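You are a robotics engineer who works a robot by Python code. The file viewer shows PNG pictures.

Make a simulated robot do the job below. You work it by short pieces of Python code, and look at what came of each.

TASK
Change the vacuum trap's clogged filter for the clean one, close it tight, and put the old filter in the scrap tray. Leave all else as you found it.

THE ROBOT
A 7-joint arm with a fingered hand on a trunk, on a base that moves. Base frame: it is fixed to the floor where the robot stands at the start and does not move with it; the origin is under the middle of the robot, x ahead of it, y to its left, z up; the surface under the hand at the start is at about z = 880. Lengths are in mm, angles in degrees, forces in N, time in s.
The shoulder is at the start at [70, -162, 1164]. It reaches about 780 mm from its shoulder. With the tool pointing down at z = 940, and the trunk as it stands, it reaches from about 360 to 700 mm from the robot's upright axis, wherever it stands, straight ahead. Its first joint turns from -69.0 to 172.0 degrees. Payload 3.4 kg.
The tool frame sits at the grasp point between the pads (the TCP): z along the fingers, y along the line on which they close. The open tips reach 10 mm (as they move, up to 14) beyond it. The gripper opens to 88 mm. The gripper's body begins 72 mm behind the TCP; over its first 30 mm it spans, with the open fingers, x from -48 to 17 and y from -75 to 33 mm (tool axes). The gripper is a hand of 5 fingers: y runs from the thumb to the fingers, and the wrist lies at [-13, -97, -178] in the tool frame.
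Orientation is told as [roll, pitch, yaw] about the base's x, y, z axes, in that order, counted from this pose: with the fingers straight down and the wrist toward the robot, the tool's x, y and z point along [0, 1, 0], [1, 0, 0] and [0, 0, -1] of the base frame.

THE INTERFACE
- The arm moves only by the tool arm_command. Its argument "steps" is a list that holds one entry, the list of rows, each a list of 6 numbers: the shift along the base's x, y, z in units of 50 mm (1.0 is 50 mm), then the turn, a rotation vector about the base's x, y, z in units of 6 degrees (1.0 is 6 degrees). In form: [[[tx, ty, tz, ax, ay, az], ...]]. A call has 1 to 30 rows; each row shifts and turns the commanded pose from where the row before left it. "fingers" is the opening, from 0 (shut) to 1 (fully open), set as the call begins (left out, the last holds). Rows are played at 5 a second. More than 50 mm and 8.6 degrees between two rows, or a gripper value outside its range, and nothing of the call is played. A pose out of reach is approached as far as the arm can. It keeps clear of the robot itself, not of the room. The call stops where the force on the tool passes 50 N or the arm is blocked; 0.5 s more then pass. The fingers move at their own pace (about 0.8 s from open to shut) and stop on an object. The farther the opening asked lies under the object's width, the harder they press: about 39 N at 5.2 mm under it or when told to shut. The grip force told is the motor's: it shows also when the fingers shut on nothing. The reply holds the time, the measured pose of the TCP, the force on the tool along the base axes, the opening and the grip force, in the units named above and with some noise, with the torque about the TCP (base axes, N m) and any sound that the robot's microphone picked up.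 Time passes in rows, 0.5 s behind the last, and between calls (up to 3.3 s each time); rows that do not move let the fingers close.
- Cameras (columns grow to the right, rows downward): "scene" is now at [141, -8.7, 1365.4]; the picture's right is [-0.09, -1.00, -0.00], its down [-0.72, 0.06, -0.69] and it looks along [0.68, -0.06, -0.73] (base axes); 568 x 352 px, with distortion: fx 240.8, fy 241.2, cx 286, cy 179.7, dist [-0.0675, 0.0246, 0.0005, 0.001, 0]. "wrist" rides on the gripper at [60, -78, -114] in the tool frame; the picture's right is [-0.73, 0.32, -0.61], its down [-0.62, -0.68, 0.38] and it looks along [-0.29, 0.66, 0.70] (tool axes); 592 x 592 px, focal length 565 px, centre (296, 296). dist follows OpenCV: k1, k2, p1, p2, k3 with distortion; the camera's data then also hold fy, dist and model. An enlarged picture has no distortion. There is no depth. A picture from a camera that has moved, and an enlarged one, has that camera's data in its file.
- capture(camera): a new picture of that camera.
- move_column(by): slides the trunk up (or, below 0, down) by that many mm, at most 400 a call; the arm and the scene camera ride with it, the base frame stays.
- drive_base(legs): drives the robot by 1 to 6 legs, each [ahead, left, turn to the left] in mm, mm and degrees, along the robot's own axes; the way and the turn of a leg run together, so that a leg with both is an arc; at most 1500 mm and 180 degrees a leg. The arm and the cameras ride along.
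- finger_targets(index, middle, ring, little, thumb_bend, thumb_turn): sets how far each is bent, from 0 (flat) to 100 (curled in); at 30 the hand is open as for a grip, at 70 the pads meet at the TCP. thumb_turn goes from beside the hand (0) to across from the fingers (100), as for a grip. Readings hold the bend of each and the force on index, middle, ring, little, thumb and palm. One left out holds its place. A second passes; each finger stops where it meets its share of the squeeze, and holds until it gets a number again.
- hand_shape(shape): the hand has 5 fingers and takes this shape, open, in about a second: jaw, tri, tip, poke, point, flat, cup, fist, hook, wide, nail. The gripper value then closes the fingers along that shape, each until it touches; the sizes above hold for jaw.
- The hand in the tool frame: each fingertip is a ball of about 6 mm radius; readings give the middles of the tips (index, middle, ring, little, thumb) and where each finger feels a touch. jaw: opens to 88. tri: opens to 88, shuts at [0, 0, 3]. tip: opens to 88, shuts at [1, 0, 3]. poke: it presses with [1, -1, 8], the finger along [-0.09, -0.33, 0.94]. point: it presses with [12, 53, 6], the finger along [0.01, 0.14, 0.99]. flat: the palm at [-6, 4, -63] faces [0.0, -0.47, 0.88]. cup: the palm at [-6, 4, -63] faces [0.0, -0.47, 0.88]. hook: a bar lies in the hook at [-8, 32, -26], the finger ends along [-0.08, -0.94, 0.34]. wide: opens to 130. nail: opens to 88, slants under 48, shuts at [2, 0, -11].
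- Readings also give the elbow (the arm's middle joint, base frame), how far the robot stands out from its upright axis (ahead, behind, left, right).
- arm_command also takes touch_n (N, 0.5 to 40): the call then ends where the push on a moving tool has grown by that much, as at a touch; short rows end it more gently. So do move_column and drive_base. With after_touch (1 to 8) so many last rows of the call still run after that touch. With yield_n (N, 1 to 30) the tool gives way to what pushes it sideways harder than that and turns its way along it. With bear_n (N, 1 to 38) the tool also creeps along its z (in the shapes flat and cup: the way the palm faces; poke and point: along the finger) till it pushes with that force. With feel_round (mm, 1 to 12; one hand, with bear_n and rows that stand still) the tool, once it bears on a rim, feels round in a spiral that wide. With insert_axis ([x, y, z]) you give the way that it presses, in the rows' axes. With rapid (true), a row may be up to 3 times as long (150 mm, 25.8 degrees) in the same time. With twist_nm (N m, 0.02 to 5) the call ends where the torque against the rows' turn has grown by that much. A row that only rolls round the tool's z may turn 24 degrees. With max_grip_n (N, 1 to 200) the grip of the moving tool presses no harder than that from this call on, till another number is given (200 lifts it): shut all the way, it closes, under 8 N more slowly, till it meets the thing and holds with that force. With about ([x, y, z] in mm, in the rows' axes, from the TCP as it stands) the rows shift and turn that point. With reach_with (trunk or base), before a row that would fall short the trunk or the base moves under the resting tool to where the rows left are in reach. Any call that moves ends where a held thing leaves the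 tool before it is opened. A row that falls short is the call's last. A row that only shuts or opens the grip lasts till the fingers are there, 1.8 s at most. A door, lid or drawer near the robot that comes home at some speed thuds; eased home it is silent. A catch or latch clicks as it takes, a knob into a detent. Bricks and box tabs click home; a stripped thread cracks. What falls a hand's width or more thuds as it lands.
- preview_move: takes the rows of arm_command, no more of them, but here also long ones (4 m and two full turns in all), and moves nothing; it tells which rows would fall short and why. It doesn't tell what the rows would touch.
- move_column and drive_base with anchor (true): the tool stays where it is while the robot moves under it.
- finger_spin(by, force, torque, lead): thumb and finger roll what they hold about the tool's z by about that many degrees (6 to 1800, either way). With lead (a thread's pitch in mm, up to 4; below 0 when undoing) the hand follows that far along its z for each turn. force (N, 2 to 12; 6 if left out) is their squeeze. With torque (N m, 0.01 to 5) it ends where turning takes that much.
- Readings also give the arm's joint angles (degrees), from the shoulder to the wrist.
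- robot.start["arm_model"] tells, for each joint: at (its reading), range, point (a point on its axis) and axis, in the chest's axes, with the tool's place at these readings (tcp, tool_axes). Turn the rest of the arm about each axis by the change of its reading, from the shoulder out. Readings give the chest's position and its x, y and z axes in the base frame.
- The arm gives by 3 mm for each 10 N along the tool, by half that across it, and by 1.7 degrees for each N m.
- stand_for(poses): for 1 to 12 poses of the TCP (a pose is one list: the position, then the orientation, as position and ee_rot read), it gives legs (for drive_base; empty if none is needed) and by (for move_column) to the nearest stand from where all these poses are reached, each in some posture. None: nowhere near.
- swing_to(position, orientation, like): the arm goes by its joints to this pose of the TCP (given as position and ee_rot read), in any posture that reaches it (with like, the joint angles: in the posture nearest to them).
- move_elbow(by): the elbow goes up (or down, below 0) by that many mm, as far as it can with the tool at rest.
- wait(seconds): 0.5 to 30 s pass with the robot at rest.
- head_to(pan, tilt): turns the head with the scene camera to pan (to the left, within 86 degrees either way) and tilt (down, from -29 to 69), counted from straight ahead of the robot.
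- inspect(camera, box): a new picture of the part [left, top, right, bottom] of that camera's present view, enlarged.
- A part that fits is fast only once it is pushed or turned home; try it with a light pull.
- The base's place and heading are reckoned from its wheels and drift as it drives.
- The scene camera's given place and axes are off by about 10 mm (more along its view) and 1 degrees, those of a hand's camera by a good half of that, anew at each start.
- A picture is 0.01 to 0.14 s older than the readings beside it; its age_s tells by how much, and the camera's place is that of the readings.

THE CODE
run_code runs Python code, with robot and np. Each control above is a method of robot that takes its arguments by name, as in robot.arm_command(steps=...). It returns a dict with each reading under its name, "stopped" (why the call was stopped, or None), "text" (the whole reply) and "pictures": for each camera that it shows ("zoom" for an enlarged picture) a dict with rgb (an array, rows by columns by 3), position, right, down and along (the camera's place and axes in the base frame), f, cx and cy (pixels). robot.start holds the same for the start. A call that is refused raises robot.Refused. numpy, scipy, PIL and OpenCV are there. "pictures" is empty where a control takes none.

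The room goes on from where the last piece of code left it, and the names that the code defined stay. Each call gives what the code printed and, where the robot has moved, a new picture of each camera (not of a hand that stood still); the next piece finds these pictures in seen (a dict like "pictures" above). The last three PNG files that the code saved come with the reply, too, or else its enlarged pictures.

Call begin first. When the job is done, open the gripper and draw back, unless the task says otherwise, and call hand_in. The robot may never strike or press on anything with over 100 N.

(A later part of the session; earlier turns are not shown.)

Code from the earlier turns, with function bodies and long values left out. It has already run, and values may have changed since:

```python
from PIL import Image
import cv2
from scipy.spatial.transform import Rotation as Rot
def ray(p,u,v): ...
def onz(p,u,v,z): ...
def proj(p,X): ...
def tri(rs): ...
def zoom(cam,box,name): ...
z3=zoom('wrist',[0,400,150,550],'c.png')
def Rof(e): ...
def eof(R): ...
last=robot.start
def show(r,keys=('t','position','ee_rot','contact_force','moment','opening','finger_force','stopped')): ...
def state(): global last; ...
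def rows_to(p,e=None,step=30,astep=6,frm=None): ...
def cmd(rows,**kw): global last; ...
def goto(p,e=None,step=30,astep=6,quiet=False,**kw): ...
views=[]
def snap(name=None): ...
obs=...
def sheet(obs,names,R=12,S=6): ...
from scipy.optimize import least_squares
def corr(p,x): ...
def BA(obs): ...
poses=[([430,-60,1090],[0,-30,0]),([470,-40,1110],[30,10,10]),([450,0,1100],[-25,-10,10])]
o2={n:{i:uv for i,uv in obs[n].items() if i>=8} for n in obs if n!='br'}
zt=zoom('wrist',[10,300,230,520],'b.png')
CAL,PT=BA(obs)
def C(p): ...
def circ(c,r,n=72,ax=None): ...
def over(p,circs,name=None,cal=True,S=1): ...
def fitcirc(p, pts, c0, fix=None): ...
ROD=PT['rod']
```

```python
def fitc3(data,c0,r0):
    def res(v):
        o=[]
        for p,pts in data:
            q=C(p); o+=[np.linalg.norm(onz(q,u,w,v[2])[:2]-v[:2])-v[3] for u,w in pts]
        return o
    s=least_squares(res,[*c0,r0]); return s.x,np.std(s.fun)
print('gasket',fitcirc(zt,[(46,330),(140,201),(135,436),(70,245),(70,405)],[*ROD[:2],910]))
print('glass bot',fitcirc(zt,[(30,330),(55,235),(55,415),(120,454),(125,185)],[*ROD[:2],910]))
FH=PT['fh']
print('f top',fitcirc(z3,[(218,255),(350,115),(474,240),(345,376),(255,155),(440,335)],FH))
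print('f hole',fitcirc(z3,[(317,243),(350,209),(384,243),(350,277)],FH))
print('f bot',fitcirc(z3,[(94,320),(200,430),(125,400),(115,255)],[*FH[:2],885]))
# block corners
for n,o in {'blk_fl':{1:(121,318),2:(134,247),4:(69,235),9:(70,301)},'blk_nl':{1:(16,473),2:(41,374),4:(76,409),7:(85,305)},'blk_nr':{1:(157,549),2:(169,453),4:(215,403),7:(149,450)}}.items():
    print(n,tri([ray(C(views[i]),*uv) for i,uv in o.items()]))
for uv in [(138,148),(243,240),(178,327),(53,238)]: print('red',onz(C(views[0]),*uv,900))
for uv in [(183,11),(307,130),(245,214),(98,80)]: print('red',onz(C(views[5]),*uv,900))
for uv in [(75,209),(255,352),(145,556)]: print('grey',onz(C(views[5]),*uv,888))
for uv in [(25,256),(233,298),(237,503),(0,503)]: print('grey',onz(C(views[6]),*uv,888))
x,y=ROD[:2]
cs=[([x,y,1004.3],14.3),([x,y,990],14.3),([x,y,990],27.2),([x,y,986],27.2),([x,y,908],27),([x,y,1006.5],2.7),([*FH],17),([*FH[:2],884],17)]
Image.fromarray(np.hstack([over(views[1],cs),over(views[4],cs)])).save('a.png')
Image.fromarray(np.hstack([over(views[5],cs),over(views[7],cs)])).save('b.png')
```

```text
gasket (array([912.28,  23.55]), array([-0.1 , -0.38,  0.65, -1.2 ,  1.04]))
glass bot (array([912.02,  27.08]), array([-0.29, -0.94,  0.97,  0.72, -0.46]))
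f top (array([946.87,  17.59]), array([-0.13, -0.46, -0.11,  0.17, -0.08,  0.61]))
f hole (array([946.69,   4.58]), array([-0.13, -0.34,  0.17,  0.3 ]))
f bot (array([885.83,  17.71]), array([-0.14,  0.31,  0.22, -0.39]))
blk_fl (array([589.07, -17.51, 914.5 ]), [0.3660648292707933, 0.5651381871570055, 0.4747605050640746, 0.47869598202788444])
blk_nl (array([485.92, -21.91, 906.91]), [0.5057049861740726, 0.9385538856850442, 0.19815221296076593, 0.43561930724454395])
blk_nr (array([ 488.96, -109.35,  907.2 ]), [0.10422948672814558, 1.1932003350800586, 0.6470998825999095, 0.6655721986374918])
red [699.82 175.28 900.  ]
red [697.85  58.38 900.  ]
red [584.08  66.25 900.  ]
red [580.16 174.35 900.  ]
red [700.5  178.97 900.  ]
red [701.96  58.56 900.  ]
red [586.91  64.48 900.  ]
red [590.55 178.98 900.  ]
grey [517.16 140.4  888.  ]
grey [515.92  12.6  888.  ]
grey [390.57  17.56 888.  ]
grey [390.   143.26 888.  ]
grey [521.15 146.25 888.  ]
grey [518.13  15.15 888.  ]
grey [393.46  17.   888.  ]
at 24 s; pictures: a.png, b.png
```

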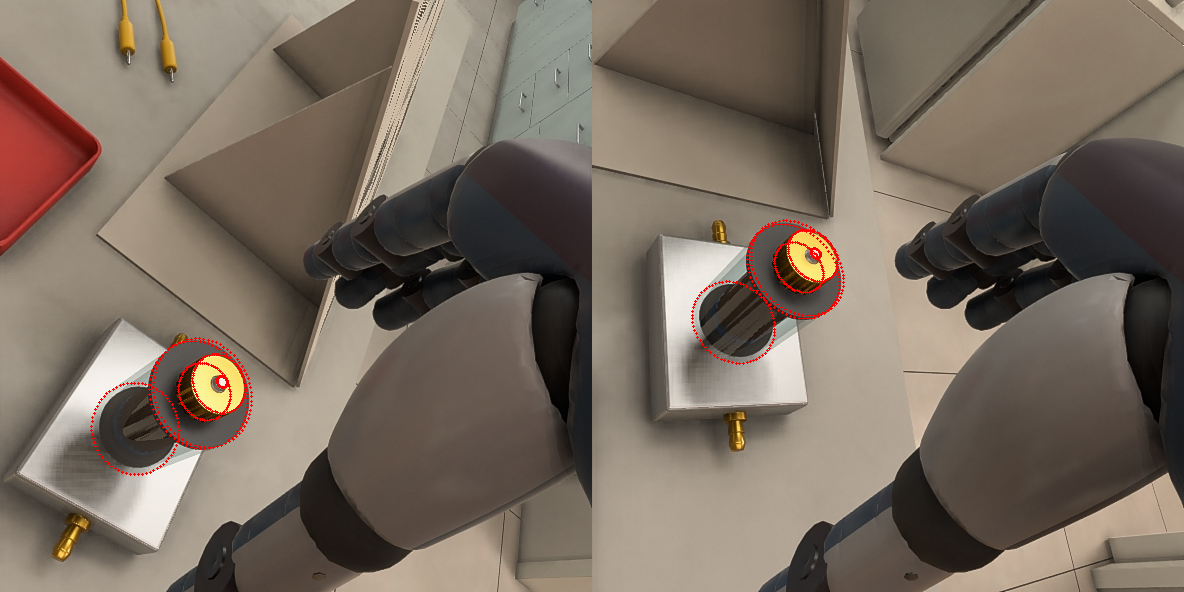

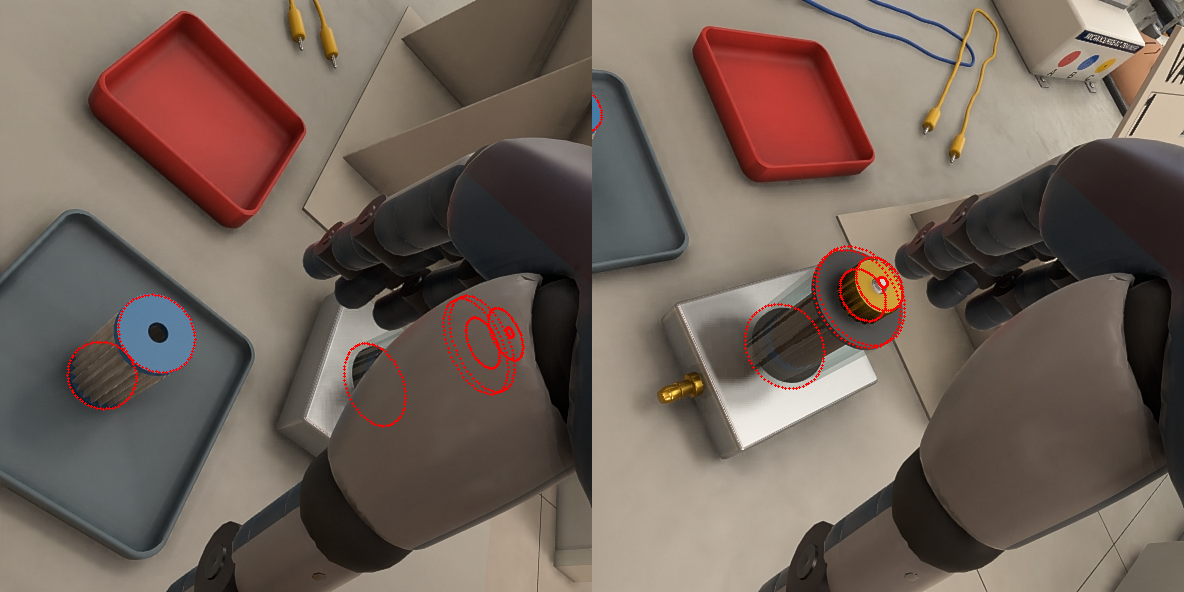

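```python
goto([500,-50,1100],[0,0,15])
goto([540.3,-63.5,1070],[0,0,15])
last=robot.hand_shape(shape='tip'); print(last['text'])
Z=[0,0,0,0,0,0]
for f in [0.7,0.55,0.42,0.32,0.25]:
    r=cmd([Z]*3,fingers=f); print(f,r['opening'],r['fingertips'],r['bend'])
r=cmd([Z]*3,fingers=0.5)
```

```text
{'t': 25.7, 'position': [499.9, -50.8, 1099.7], 'ee_rot': [0.1, 0.1, 15.1], 'contact_force': [1.0, -0.5, -0.2], 'moment': [-0.02, 0.0, 0.01], 'opening': 87.8, 'finger_force': 0.1, 'stopped': None}
{'t': 26.6, 'position': [539.9, -63.2, 1067.2], 'ee_rot': [0.0, 0.1, 15.1], 'contact_force': [0.0, -0.5, -0.1], 'moment': [0.02, -0.02, 0.02], 'opening': 87.8, 'finger_force': 0.1, 'stopped': None}
t: 27.5
position: [539.8, -63.3, 1067.7]
ee_rot: [0.0, 0.0, 15.0]
contact_force: [-0.8, 0.1, 0.1]
moment: [-0.02, -0.03, 0.0]
opening: 87.9
finger_force: 0.1
shape: tip
bend: [30.0, 92.0, 92.0, 93.0, 30.0, 97.0]
finger forces: [0.0, 0.0, 0.1, 0.0, 0.0, 0.0]
fingertips: [[0.0, 48.7, 1.8], [-7.5, -3.4, -37.7], [-22.6, -6.1, -42.5], [-30.9, -8.4, -47.2], [0.1, -50.3, 1.2]]
joint angles: [127.8, 31.3, -125.3, 105.4, 84.2, -47.9, 62.3]
elbow: [297.2, -299.2, 1321.2]
trunk travel left (down, up): [-650.0, 290.0]
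robot x, y, heading: [-0.7, 0.5, -0.1]
stands out: [596.0, 261.0, 261.0, 377.0]
chest position: [1.7, -2.0, 1163.9]
chest axes: [[1.0, 0.0, -0.0009], [0.0, 1.0, 0.0014], [0.0009, -0.0014, 1.0]]
head pan, tilt: [-4.9, 46.6]
0.7 57.8 [[-0.1, 36.1, 2.8], [-8.2, -2.7, -39.7], [-20.7, -6.2, -45.2], [-31.4, -7.5, -50.8], [0.3, -37.7, 2.0]] [42.0, 93.0, 95.0, 96.0, 44.0, 99.0]
0.55 47.5 [[-0.2, 29.7, 4.5], [-7.6, -2.8, -40.2], [-21.0, -5.6, -47.0], [-29.7, -6.7, -51.3], [0.0, -31.9, 3.1]] [48.0, 93.0, 95.0, 96.0, 49.0, 100.0]
0.42 34.0 [[0.3, 24.3, 3.3], [-6.3, -2.9, -38.8], [-21.2, -6.8, -45.8], [-31.0, -6.1, -52.5], [-0.6, -25.5, 3.2]] [52.0, 93.0, 95.0, 96.0, 55.0, 100.0]
0.32 28.2 [[0.3, 20.1, 3.2], [-6.7, -3.5, -40.8], [-21.2, -6.8, -45.8], [-29.7, -6.6, -52.6], [0.5, -19.8, 2.0]] [57.0, 93.0, 95.0, 96.0, 57.0, 100.0]
0.25 21.4 [[-0.5, 16.1, 3.4], [-7.6, -3.4, -38.9], [-21.2, -6.8, -45.8], [-30.4, -6.8, -51.2], [0.0, -16.2, 2.2]] [60.0, 93.0, 95.0, 96.0, 60.0, 100.0]
at 35 s; pictures: scene, wrist
```

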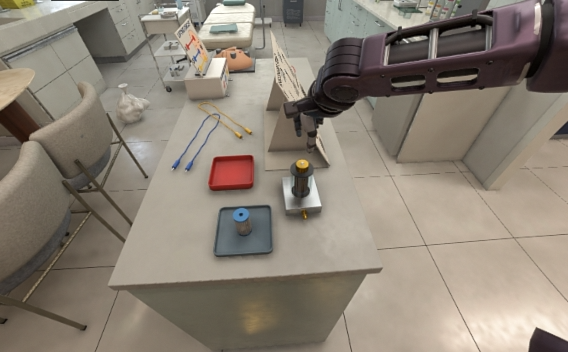

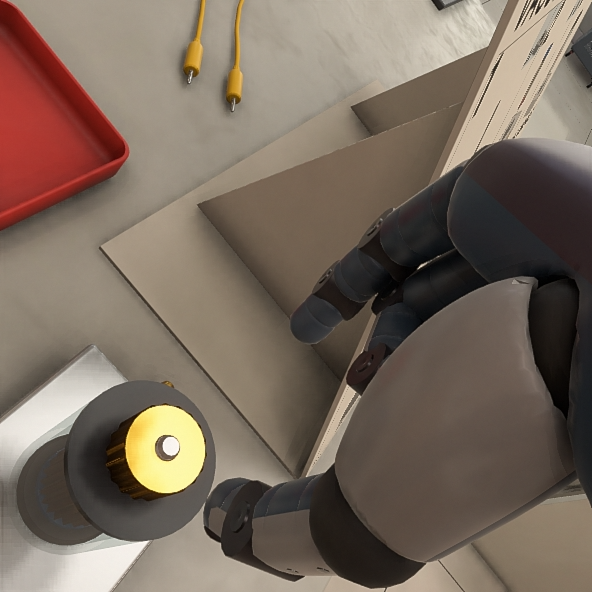

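```python
def tips(r=None):
    r=r or last
    return np.array(r['position'])+np.array(r['fingertips'])@Rof(r['ee_rot']).T
def overt(p,cs,name,S=1):
    im=over(p,cs,None,S=S); q=C(p)
    for T in tips()[[0,4]]:
        u,v=(proj(q,T)+.5)*S-.5; dist=(T-q['position'])@q['along']
        cv2.circle(im,(int(u),int(v)),int(6*q['f']/dist*S),(0,255,0),1)
    Image.fromarray(im).save(name)
goto([540.3,-63.5,1025],[0,0,15],step=15)
state(); p=snap()
print('rod pred',proj(C(p),ROD))
overt(p,cs,'a.png',S=2)
```

```text
{'t': 35.8, 'position': [539.6, -64.4, 1026.4], 'ee_rot': [0.0, 0.0, 15.0], 'contact_force': [0.0, -0.4, 0.6], 'moment': [0.03, -0.02, 0.02], 'opening': 43.2, 'finger_force': 0.1, 'stopped': None}
rod pred [244.92 415.96]
at 36 s; pictures: scene, wrist, a.png
```

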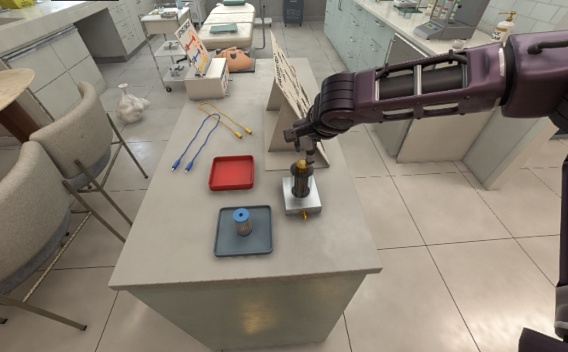

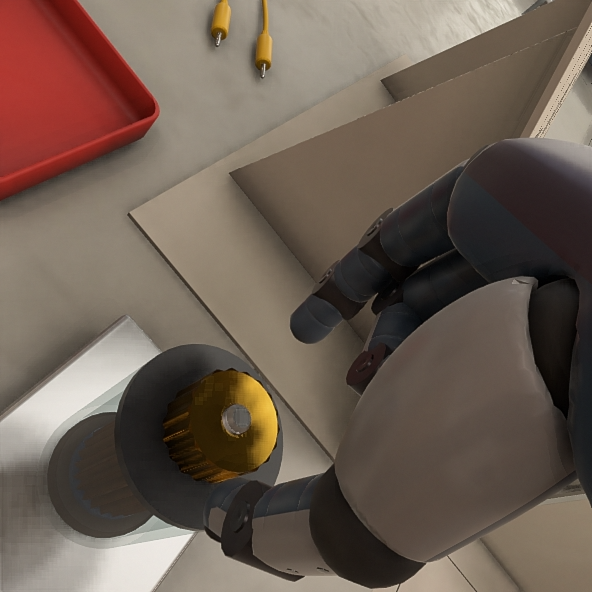

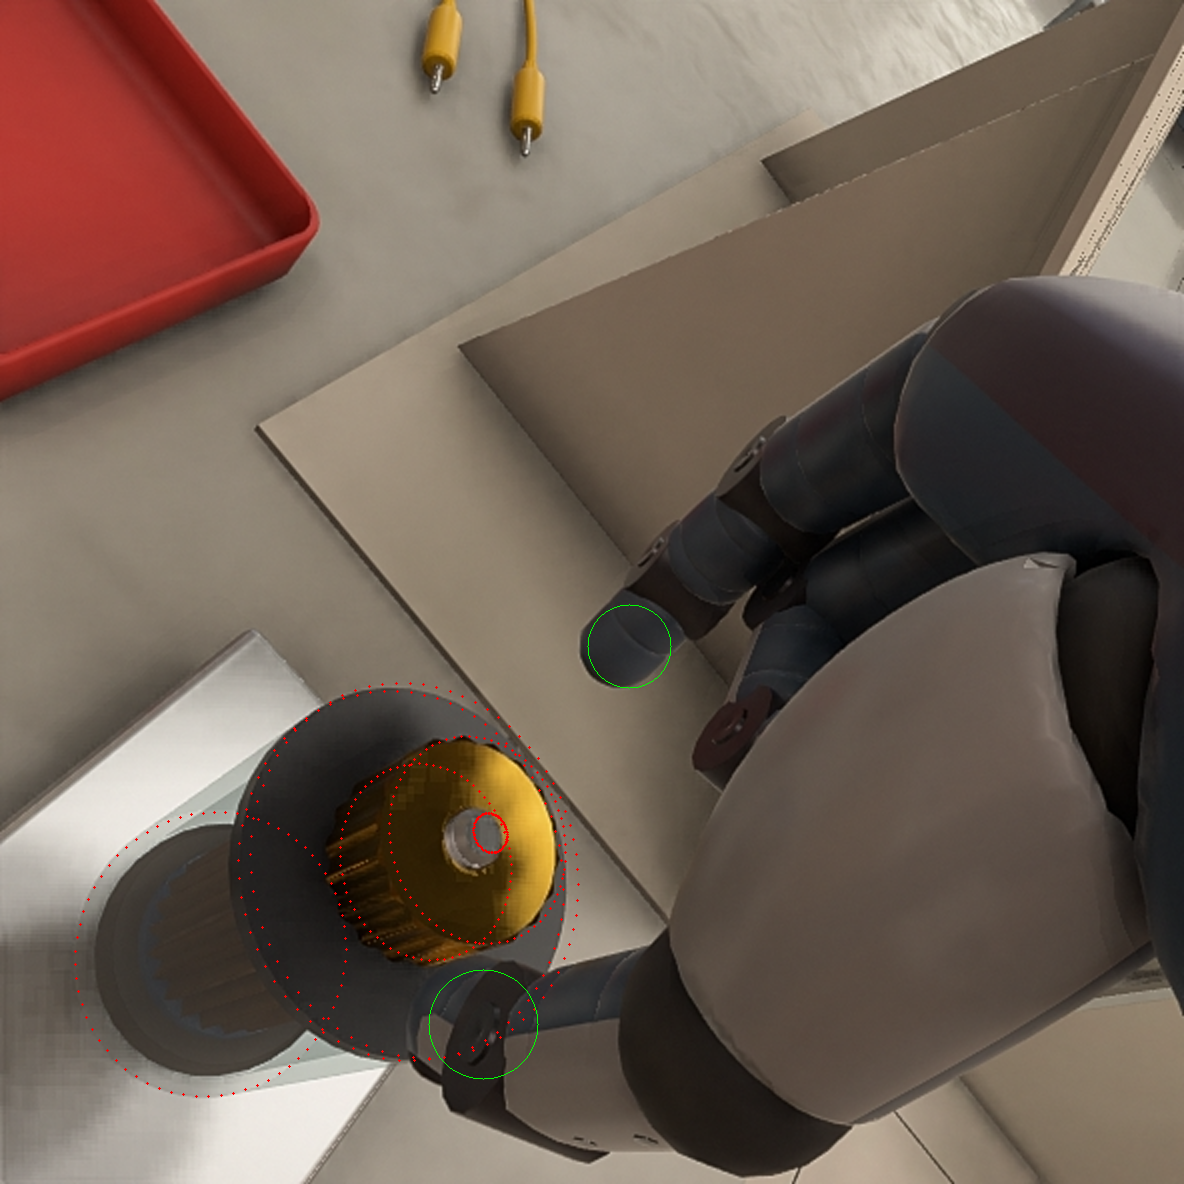

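```python
i0=len(views)-1
print(i0)
for k,yaw in enumerate([70,-30]):
    goto([540.3,-63.5,1030],[0,0,yaw]); state(); snap(f'v{k}.png')
goto([540.3,-63.5,1030],[0,0,20]); state(); snap('v2.png')
o3={'rod':{i:tuple(proj(C(views[i]),ROD)) for i in range(i0,len(views))}}
for n in ['bc','tc','y1','y2']:
    o3[n]={i:tuple(proj(C(views[i]),PT[n])) for i in range(i0,len(views))}
print(o3)
Image.fromarray(sheet(o3,list(o3),R=20,S=5)).save('a.png')
```

```text
10
{'t': 38.7, 'position': [541.2, -63.0, 1029.9], 'ee_rot': [0.1, -0.1, 70.2], 'contact_force': [-0.7, 0.6, 0.0], 'moment': [-0.01, -0.05, 0.02], 'opening': 43.2, 'finger_force': 0.1, 'stopped': None}
{'t': 43.0, 'position': [541.3, -64.8, 1028.0], 'ee_rot': [-0.3, 0.2, -30.4], 'contact_force': [0.9, -0.7, 0.4], 'moment': [-0.02, 0.0, -0.02], 'opening': 43.6, 'finger_force': 0.0, 'stopped': None}
{'t': 45.7, 'position': [541.4, -62.6, 1031.0], 'ee_rot': [0.4, -0.3, 20.2], 'contact_force': [-0.1, 0.3, -0.3], 'moment': [-0.01, 0.01, -0.01], 'opening': 43.6, 'finger_force': 0.0, 'stopped': None}
{'rod': {10: (np.float64(244.91556596745443), np.float64(415.96339934046296)), 11: (np.float64(233.67089719881534), np.float64(418.46609473299634)), 12: (np.float64(231.2732987163976), np.float64(420.1815164203007)), 13: (np.float64(234.49970627071338), np.float64(427.15012443214505))}, 'bc': {10: (np.float64(131.49061447545083), np.float64(212.10846862983678)), 11: (np.float64(295.8985915210837), np.float64(363.5431201500162)), 12: (np.float64(-122.74537479567277), np.float64(208.77149754991666)), 13: (np.float64(147.7365356894708), np.float64(231.09569853815717))}, 'tc': {10: (np.float64(231.82415410592597), np.float64(171.85855456953936)), 11: (np.float64(394.38194502094933), np.float64(411.14361547049435)), 12: (np.float64(-61.801596713716265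), np.float64(67.92856056003336)), 13: (np.float64(248.32434256204124), np.float64(198.26535480267842))}, 'y1': {10: (np.float64(219.64439082853107), np.float64(45.14339617132913)), 11: (np.float64(455.14026326149184), np.float64(334.72121669574284)), 12: (np.float64(-243.28656317309753), np.float64(-130.28018490567138)), 13: (np.float64(244.8469741606286), np.float64(78.07772821361885))}, 'y2': {10: (np.float64(265.06729291083263), np.float64(77.00798881259155)), 11: (np.float64(476.79348080599993), np.float64(381.68985275048124)), 12: (np.float64(-139.40624834231596), np.float64(-113.7867497239119)), 13: (np.float64(287.05172766454905), np.float64(110.01548845666895))}}
at 46 s; pictures: scene, wrist, v1.png, v2.png, a.png
```

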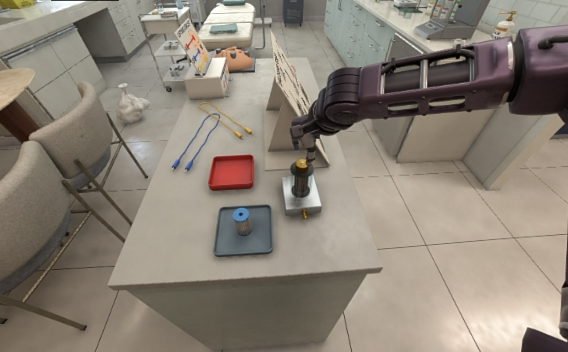

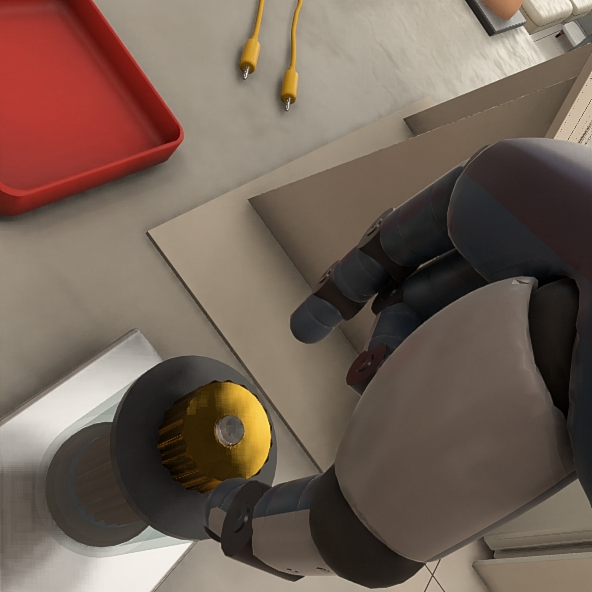

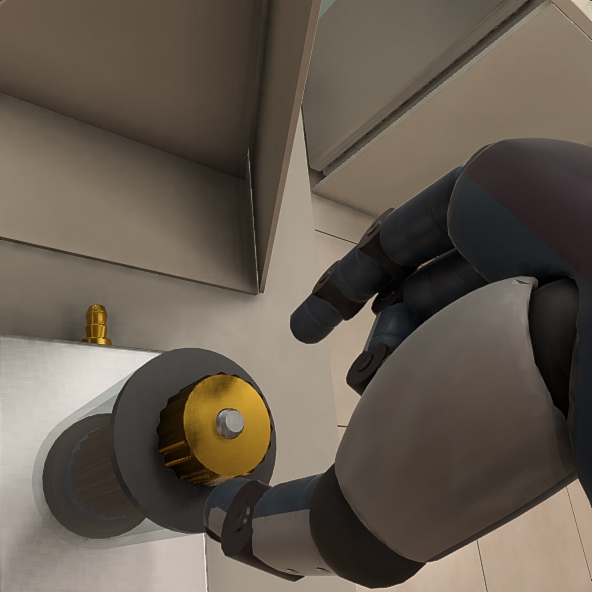

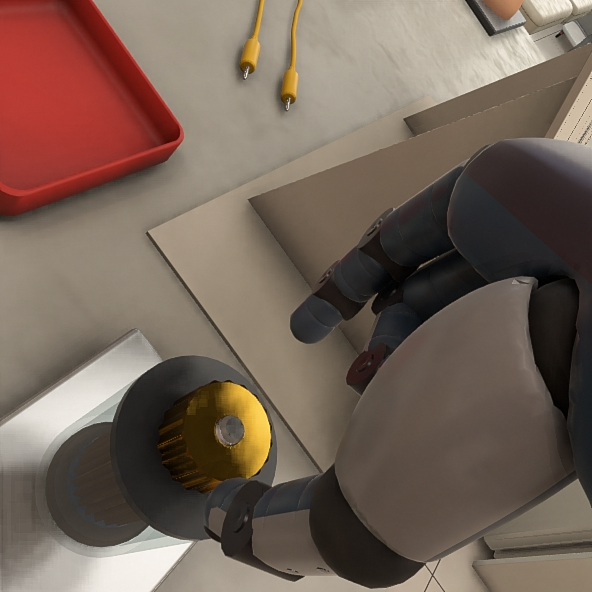

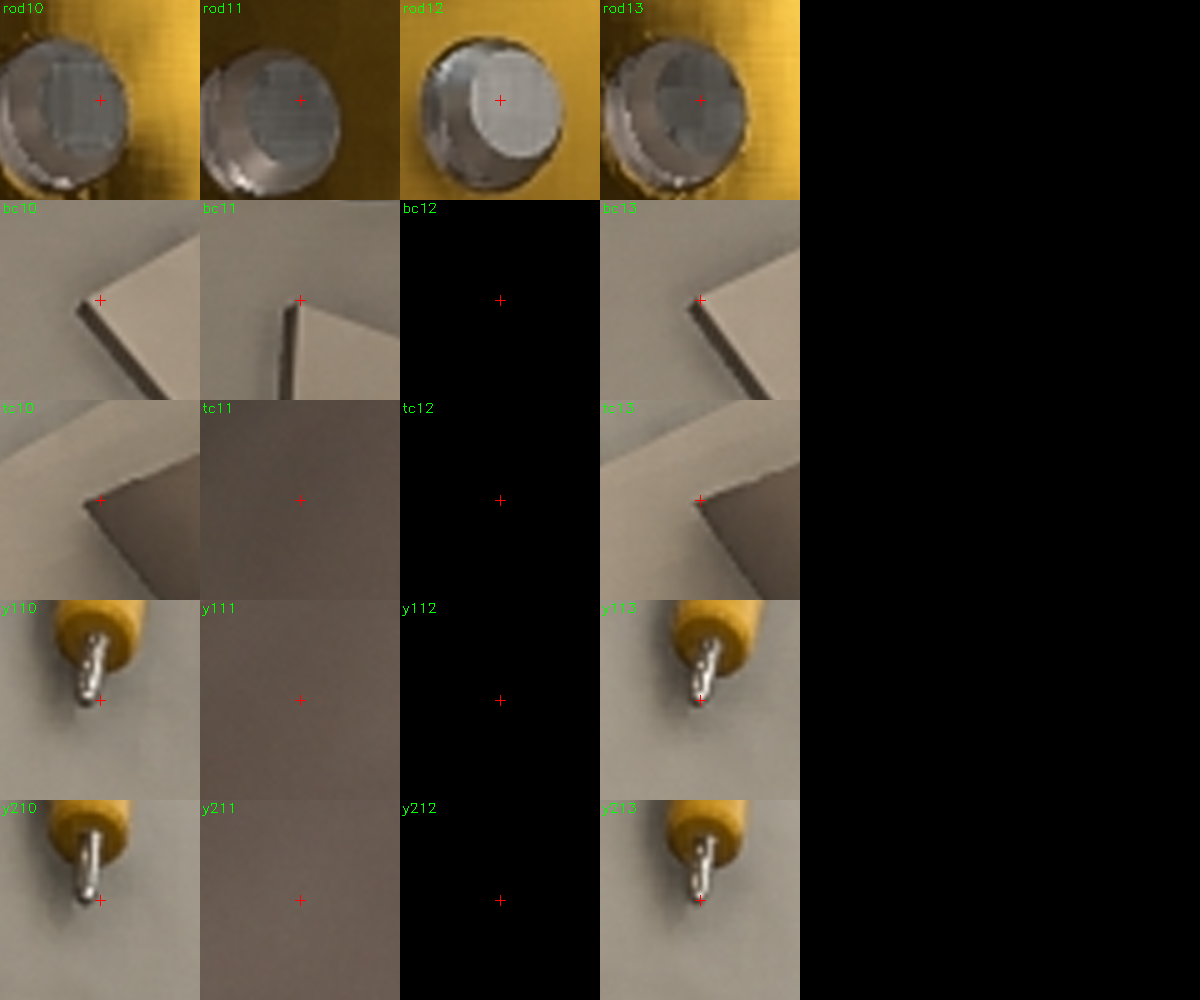

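```python
def adj(n,i,du,dv): obs[n][i]=(o3[n][i][0]+du/5,o3[n][i][1]+dv/5)
adj('rod',10,-18,5);adj('rod',11,-7,12);adj('rod',12,14,5);adj('rod',13,-2,3)
adj('bc',10,-13,0);adj('bc',11,-2,2);adj('bc',13,-2,-1)
adj('tc',10,-16,3);adj('tc',13,-6,3)
adj('y1',10,-13,4);adj('y1',13,-2,3);adj('y2',10,-14,3);adj('y2',13,-1,2)
CAL,PT=BA(obs)
ROD=PT['rod'];FH=PT['fh']
def avg(n=4):
    global last
    P=[];E=[];F=[]
    for _ in range(n):
        last=robot.wait(seconds=0.5);P.append(last['position']);E.append(last['ee_rot']);F.append(last['contact_force'])
    last=dict(last);last['position']=np.mean(P,0);last['ee_rot']=np.mean(E,0);last['contact_force']=np.mean(F,0)
    return np.array(P),np.array(E),np.array(F)
P,E,F=avg(8);print(P.std(0),E.std(0),F.std(0),P.mean(0),E.mean(0),F.mean(0))
```

```text
cal [ 2.89  0.28  6.97 -0.65  0.11  0.31] [0.68 0.55 0.82 0.08 0.08 0.09] rms 0.5730634768746726
fh [449.32  83.19 944.67] [451.83  78.24 946.33] [0.38 0.41 0.88]
rod [ 540.98  -60.59 1003.1 ] [ 540.13  -63.77 1006.52] [0.27 0.29 0.9 ]
bc [651.08  33.12 880.66] [649.71  25.97 883.49] [0.59 0.44 1.04]
tc [734.32  24.71 883.67] [732.39  16.29 884.27] [0.94 0.5  1.19]
br [ 656.39 -160.54  882.57] [ 652.51 -166.46  882.85] [1.8 1.4 2.5]
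y1 [806.66 107.13 886.17] [803.36  96.62 886.82] [1.19 0.68 1.21]
y2 [831.38  73.48 884.36] [826.38  63.34 885.56] [1.33 0.67 1.28]
[0.   0.   0.03] [0. 0. 0.] [0.57 0.33 0.66] [ 541.5   -62.4  1031.01] [ 0.4 -0.3 20.1] [-0.06  0.11 -0.14]
at 50 s; pictures: scene, wrist
```

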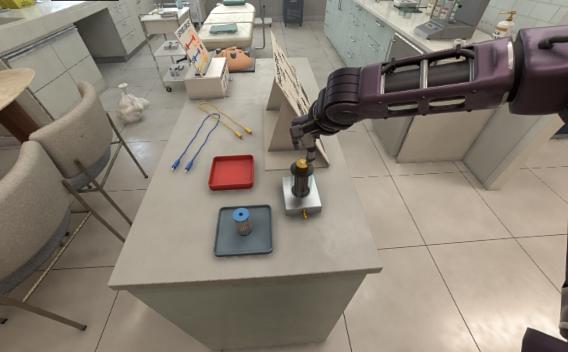

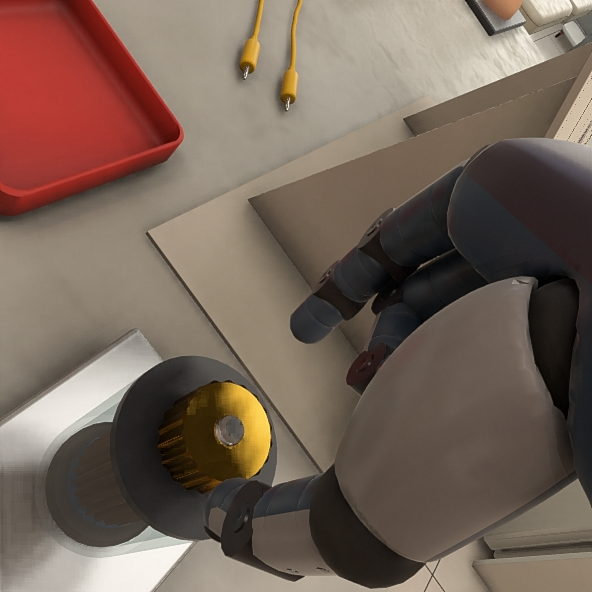

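```python
def fine(p,e,tol=0.35,n=4,**kw):
    for k in range(n):
        d=np.array(p)-np.array(last['position'])
        rv=Rot.from_matrix(Rof(e)@Rof(last['ee_rot']).T).as_rotvec(degrees=True)
        if np.linalg.norm(d)<tol and np.linalg.norm(rv)<0.3: break
        r=cmd([[*map(float,0.8*d/50),*map(float,0.8*rv/6)],Z],**kw)
        if r['stopped']: break
    show(last)
YAW=20
fine([540.1,-63.8,1020],[0,0,YAW])
goto([540.1,-63.8,1002],[0,0,YAW],step=5,touch_n=3)
fine([540.1,-63.8,1001.5],[0,0,YAW],touch_n=4)
print(last['text']); print(tips())
```

```text
{'t': 52.7, 'position': [539.5, -61.8, 1020.2], 'ee_rot': [-0.3, 0.0, 20.2], 'contact_force': [0.3, 0.0, -1.2], 'moment': [-0.03, -0.01, 0.02], 'opening': 43.6, 'finger_force': 0.0, 'stopped': None}
{'t': 54.0, 'position': [542.4, -65.7, 1001.5], 'ee_rot': [0.3, 0.1, 20.2], 'contact_force': [0.2, 0.6, 0.5], 'moment': [0.03, -0.02, 0.0], 'opening': 43.6, 'finger_force': 0.0, 'stopped': None}
{'t': 56.4, 'position': [538.6, -64.5, 1001.7], 'ee_rot': [0.3, -0.4, 20.0], 'contact_force': [0.0, 0.7, -0.1], 'moment': [-0.03, -0.01, 0.0], 'opening': 43.6, 'finger_force': 0.0, 'stopped': None}
t: 56.4
position: [538.6, -64.5, 1001.7]
ee_rot: [0.3, -0.4, 20.0]
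contact_force: [0.0, 0.7, -0.1]
moment: [-0.03, -0.01, 0.0]
opening: 43.6
finger_force: 0.0
shape: tip
bend: [50.0, 93.0, 95.0, 96.0, 50.0, 100.0]
finger forces: [0.0, 0.0, 0.1, 0.0, 0.0, 0.1]
fingertips: [[0.4, 28.4, 3.2], [-7.6, -3.4, -38.9], [-21.1, -5.8, -47.2], [-30.4, -6.8, -51.2], [-0.2, -28.7, 1.8]]
joint angles: [118.4, 33.2, -125.7, 107.5, 71.3, -42.9, 65.4]
elbow: [319.1, -311.0, 1277.5]
joints allow a turn about the tool's z of: [100.0, -100.0]
trunk travel left (down, up): [-650.0, 290.0]
robot x, y, heading: [-0.7, 0.5, -0.1]
stands out: [583.0, 261.0, 261.0, 386.0]
chest position: [0.3, -1.5, 1163.7]
chest axes: [[1.0, 0.0, -0.0009], [0.0, 1.0, 0.0016], [0.0009, -0.0016, 1.0]]
head pan, tilt: [-4.9, 46.6]
[[ 565.17  -54.39  998.7 ]
 [ 537.82  -73.09 1040.53]
 [ 540.14  -86.66 1048.75]
 [ 542.36  -95.77 1052.69]
 [ 511.71  -74.49  999.7 ]]
at 56 s; pictures: scene, wrist
```

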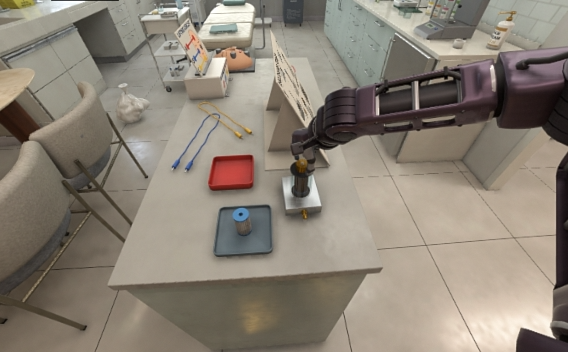

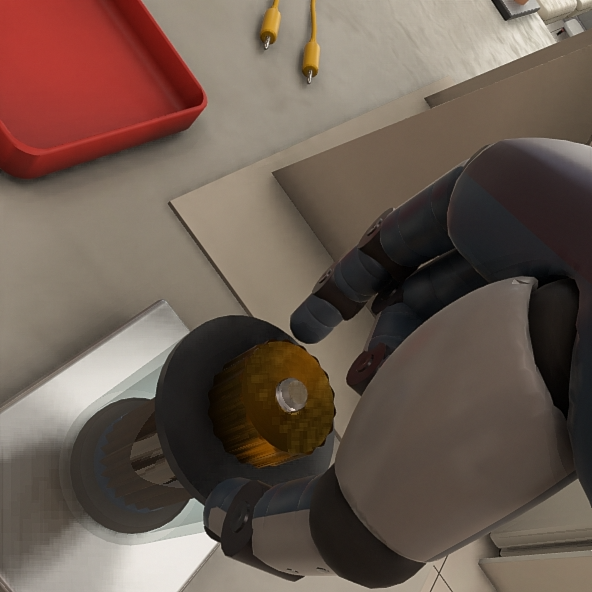

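```python
tgt=np.array([540.1,-63.8,1001.2])
for k in range(6):
    d=tgt-np.array(last['position'])
    if np.linalg.norm(d)<0.5: break
    r=cmd([[*map(float,0.5*d/50),0,0,0],Z,Z])
    print(0.5*d,r['position'],r['ee_rot'],r['joint angles'],r['chest position'])
```

```text
[ 0.75  0.35 -0.25] [540.5, -64.2, 1001.0] [0.3, -0.4, 20.0] [118.2, 33.1, -125.7, 107.2, 71.3, -42.9, 65.3] [0.4, -1.3, 1163.7]
[-0.2  0.2  0.1] [540.5, -64.2, 1001.1] [0.3, -0.4, 20.0] [118.2, 33.1, -125.7, 107.2, 71.3, -42.9, 65.3] [0.4, -1.3, 1163.7]
[-0.2   0.2   0.05] [540.5, -62.0, 1001.8] [0.2, -0.4, 20.0] [118.2, 33.0, -125.6, 107.4, 71.1, -43.0, 65.6] [0.4, -1.4, 1163.7]
[-0.2 -0.9 -0.3] [540.5, -62.6, 1002.2] [0.3, -0.4, 20.0] [118.2, 33.1, -125.6, 107.2, 71.4, -42.9, 65.2] [0.4, -1.4, 1163.7]
[-0.2 -0.6 -0.5] [540.4, -64.8, 1000.8] [0.3, -0.4, 20.0] [118.1, 33.3, -125.7, 107.2, 71.2, -42.9, 65.3] [0.4, -1.3, 1163.7]
[-0.15  0.5   0.2 ] [540.0, -62.4, 1000.3] [0.2, -0.4, 20.0] [118.1, 33.2, -125.6, 107.4, 71.1, -43.0, 65.5] [0.4, -1.3, 1163.7]
at 61 s; pictures: scene, wrist
```

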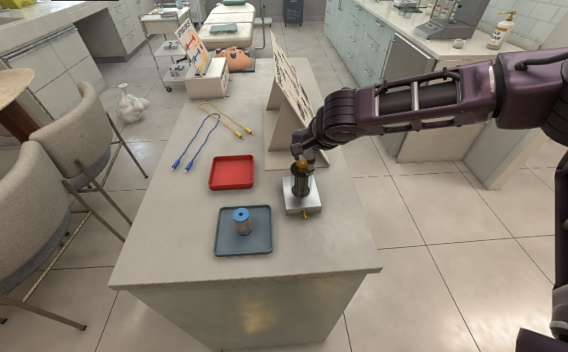

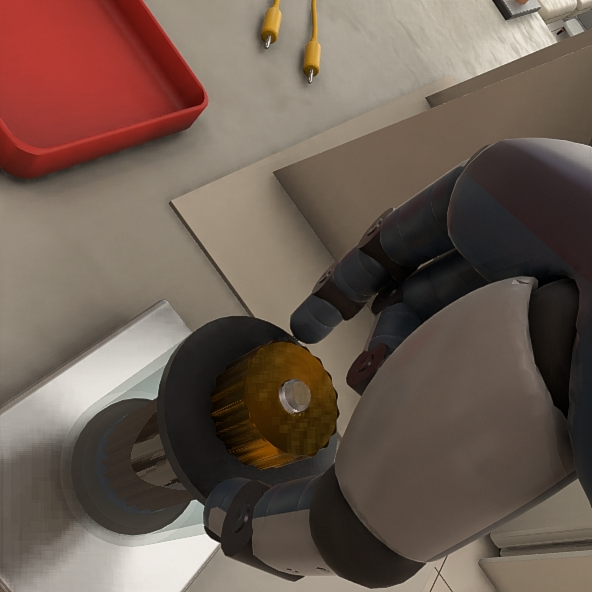

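```python
r=cmd([[0,-0.4/50,0.6/50,0,0,0],Z,Z]); show(r)
r=cmd([Z]*6,fingers=0.0,max_grip_n=6); print(r['text'])
p=snap(); overt(p,[([*ROD[:2],1004.3],14.3),([*ROD],2.7)],'a.png',S=2)
```

```text
{'t': 61.3, 'position': [539.3, -64.3, 1001.2], 'ee_rot': [0.3, -0.4, 20.0], 'contact_force': [-0.2, -0.5, 0.2], 'moment': [0.01, -0.01, -0.01], 'opening': 43.6, 'finger_force': 0.1, 'stopped': None}
t: 63.6
position: [539.3, -64.4, 1001.2]
ee_rot: [0.3, -0.4, 20.0]
contact_force: [-0.4, -1.0, -0.4]
mean force: [-0.05, 0.1, 0.14]
moment: [0.0, -0.01, 0.01]
opening: 26.4
finger_force: 6.1
shape: tip
bend: [58.0, 98.0, 100.0, 100.0, 59.0, 100.0]
finger forces: [4.9, 0.0, 0.0, 0.0, 4.8, 0.0]
fingertips: [[-0.2, 18.3, 2.4], [-7.2, -2.5, -46.4], [-20.3, -6.3, -51.8], [-30.1, -6.9, -57.6], [-0.3, -18.2, 2.8]]
touch: [[-0.2, 14.7, 3.7], -, -, -, [-0.5, -13.6, 1.6]]
joint angles: [118.2, 33.3, -125.6, 107.4, 71.2, -43.0, 65.3]
elbow: [312.9, -313.4, 1277.4]
joints allow a turn about the tool's z of: [100.0, -100.0]
trunk travel left (down, up): [-650.0, 290.0]
robot x, y, heading: [-0.7, 0.5, -0.1]
stands out: [580.0, 261.0, 261.0, 386.0]
chest position: [0.4, -1.4, 1163.7]
chest axes: [[1.0, 0.0, -0.0009], [0.0, 1.0, 0.0014], [0.0009, -0.0014, 1.0]]
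head pan, tilt: [-4.9, 46.6]
at 64 s; pictures: scene, wrist, a.png
```

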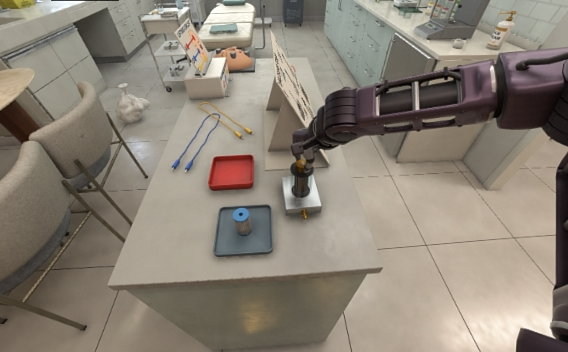

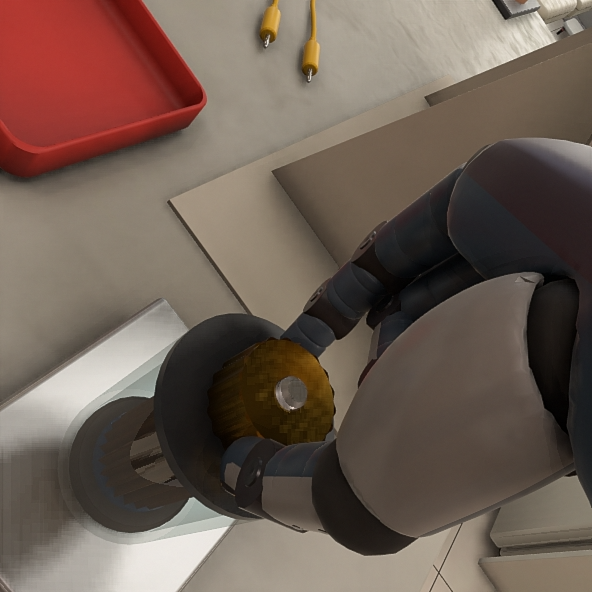

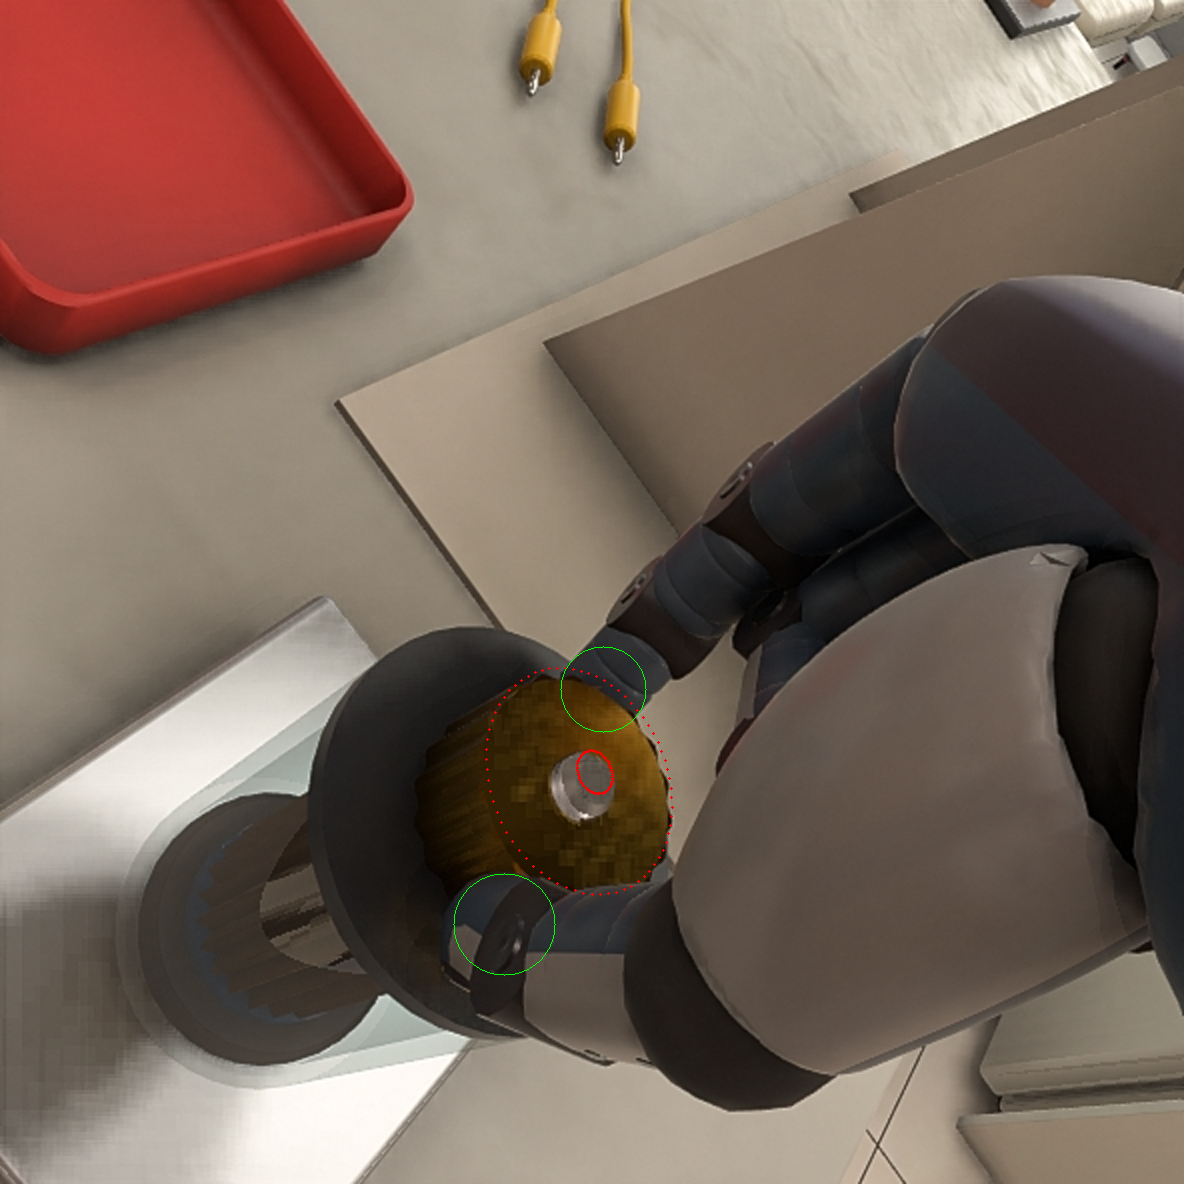

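```python
zb=zoom('wrist',[200,310,370,480],'a.png')
last=robot.finger_spin(by=-90,force=10,lead=-1.25); print(last['text'])
za=zoom('wrist',[200,310,370,480],'b.png')
```

```text
t: 77.2
position: [540.7, -64.0, 1000.0]
ee_rot: [0.2, -0.4, 50.3]
contact_force: [0.2, 0.1, 0.7]
mean force: [0.29, -0.18, 0.12]
moment: [0.04, 0.0, -0.02]
opening: 37.2
finger_force: 0.1
shape: tip
bend: [53.0, 93.0, 95.0, 97.0, 52.0, 100.0]
finger forces: [0.0, 0.0, 0.1, 0.0, 0.0, 0.0]
fingertips: [[0.1, 24.0, 2.6], [-6.6, -3.1, -39.8], [-20.9, -6.0, -45.8], [-29.9, -7.3, -51.3], [0.8, -24.6, 1.9]]
joint angles: [105.2, 40.3, -108.7, 98.2, 96.1, -42.7, 7.1]
elbow: [322.3, -341.7, 1219.5]
trunk travel left (down, up): [-649.0, 291.0]
robot x, y, heading: [-0.7, 0.5, -0.1]
stands out: [593.0, 261.0, 261.0, 415.0]
chest position: [1.3, -1.9, 1162.2]
chest axes: [[1.0, 0.0, -0.001], [0.0, 1.0, 0.0016], [0.001, -0.0016, 1.0]]
head pan, tilt: [-4.9, 46.6]
fingers rolled: -90.0
strokes: 2
at 77 s; pictures: scene, wrist, a.png, b.png
```

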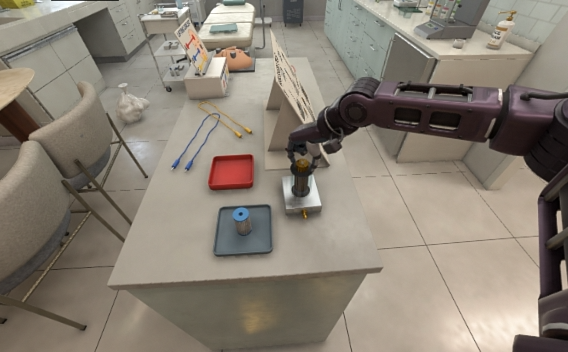

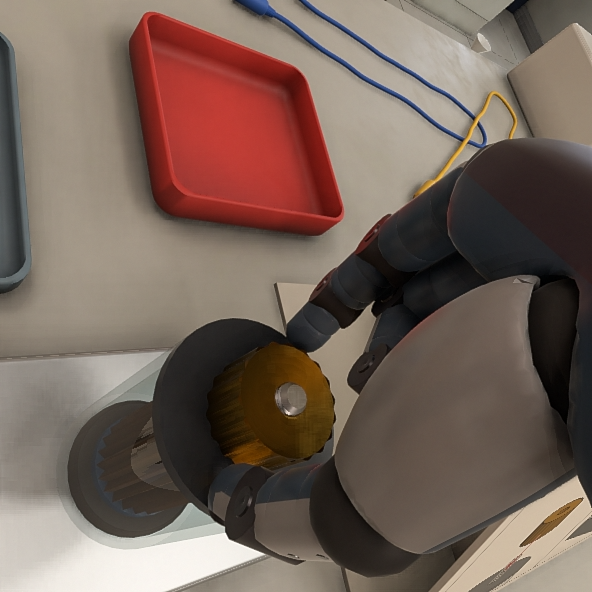

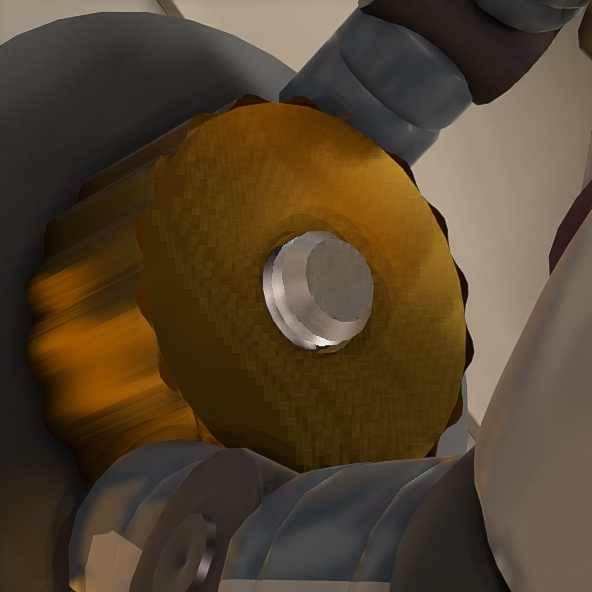

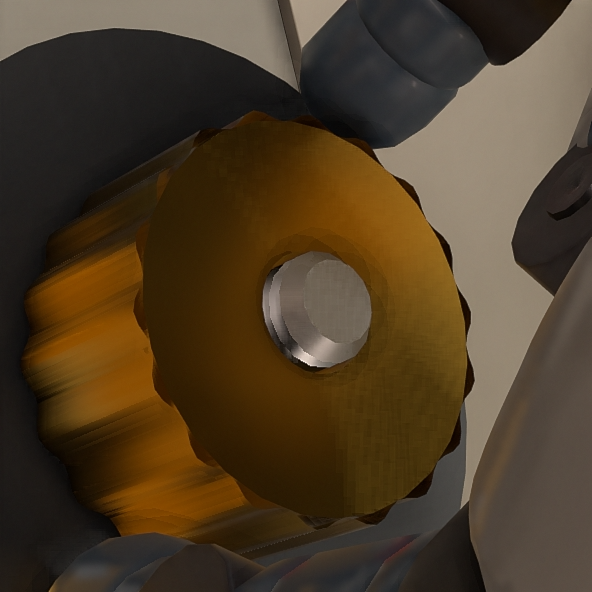

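```python
goto([540.1,-63.8,1001.3],[0,0,10])
zb=zoom('wrist',[200,310,370,480],'a.png')
last=robot.finger_spin(by=-360,force=10,lead=-1.25); print(last['text'])
za=zoom('wrist',[200,310,370,480],'b.png')
```

```text
{'t': 79.0, 'position': [541.5, -62.5, 1002.9], 'ee_rot': [-0.2, 0.1, 10.1], 'contact_force': [0.6, 0.7, 0.6], 'moment': [0.0, 0.02, 0.02], 'opening': 37.2, 'finger_force': 0.1, 'stopped': None}
t: 119.4
position: [540.9, -64.1, 1004.9]
ee_rot: [0.1, -0.4, 70.3]
contact_force: [-0.4, -1.1, 0.5]
mean force: [-0.12, -0.04, -0.08]
moment: [0.02, 0.03, -0.02]
opening: 36.8
finger_force: 0.1
shape: tip
bend: [52.0, 93.0, 95.0, 97.0, 53.0, 100.0]
finger forces: [0.0, 0.1, 0.0, 0.1, 0.0, 0.0]
fingertips: [[0.5, 25.0, 4.0], [-7.2, -4.1, -40.4], [-20.8, -6.4, -47.1], [-30.8, -7.1, -52.2], [0.1, -24.8, 2.7]]
joint angles: [98.3, 39.2, -99.0, 88.6, 112.9, -52.2, -27.7]
elbow: [324.7, -336.1, 1195.6]
trunk travel left (down, up): [-650.0, 290.0]
robot x, y, heading: [-0.7, 0.5, -0.1]
stands out: [597.0, 261.0, 261.0, 406.0]
chest position: [1.9, -1.3, 1163.7]
chest axes: [[1.0, 0.0, -0.001], [0.0, 1.0, 0.0016], [0.001, -0.0016, 1.0]]
head pan, tilt: [-4.9, 46.6]
fingers rolled: -360.0
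strokes: 4
at 119 s; pictures: scene, wrist, a.png, b.png
```

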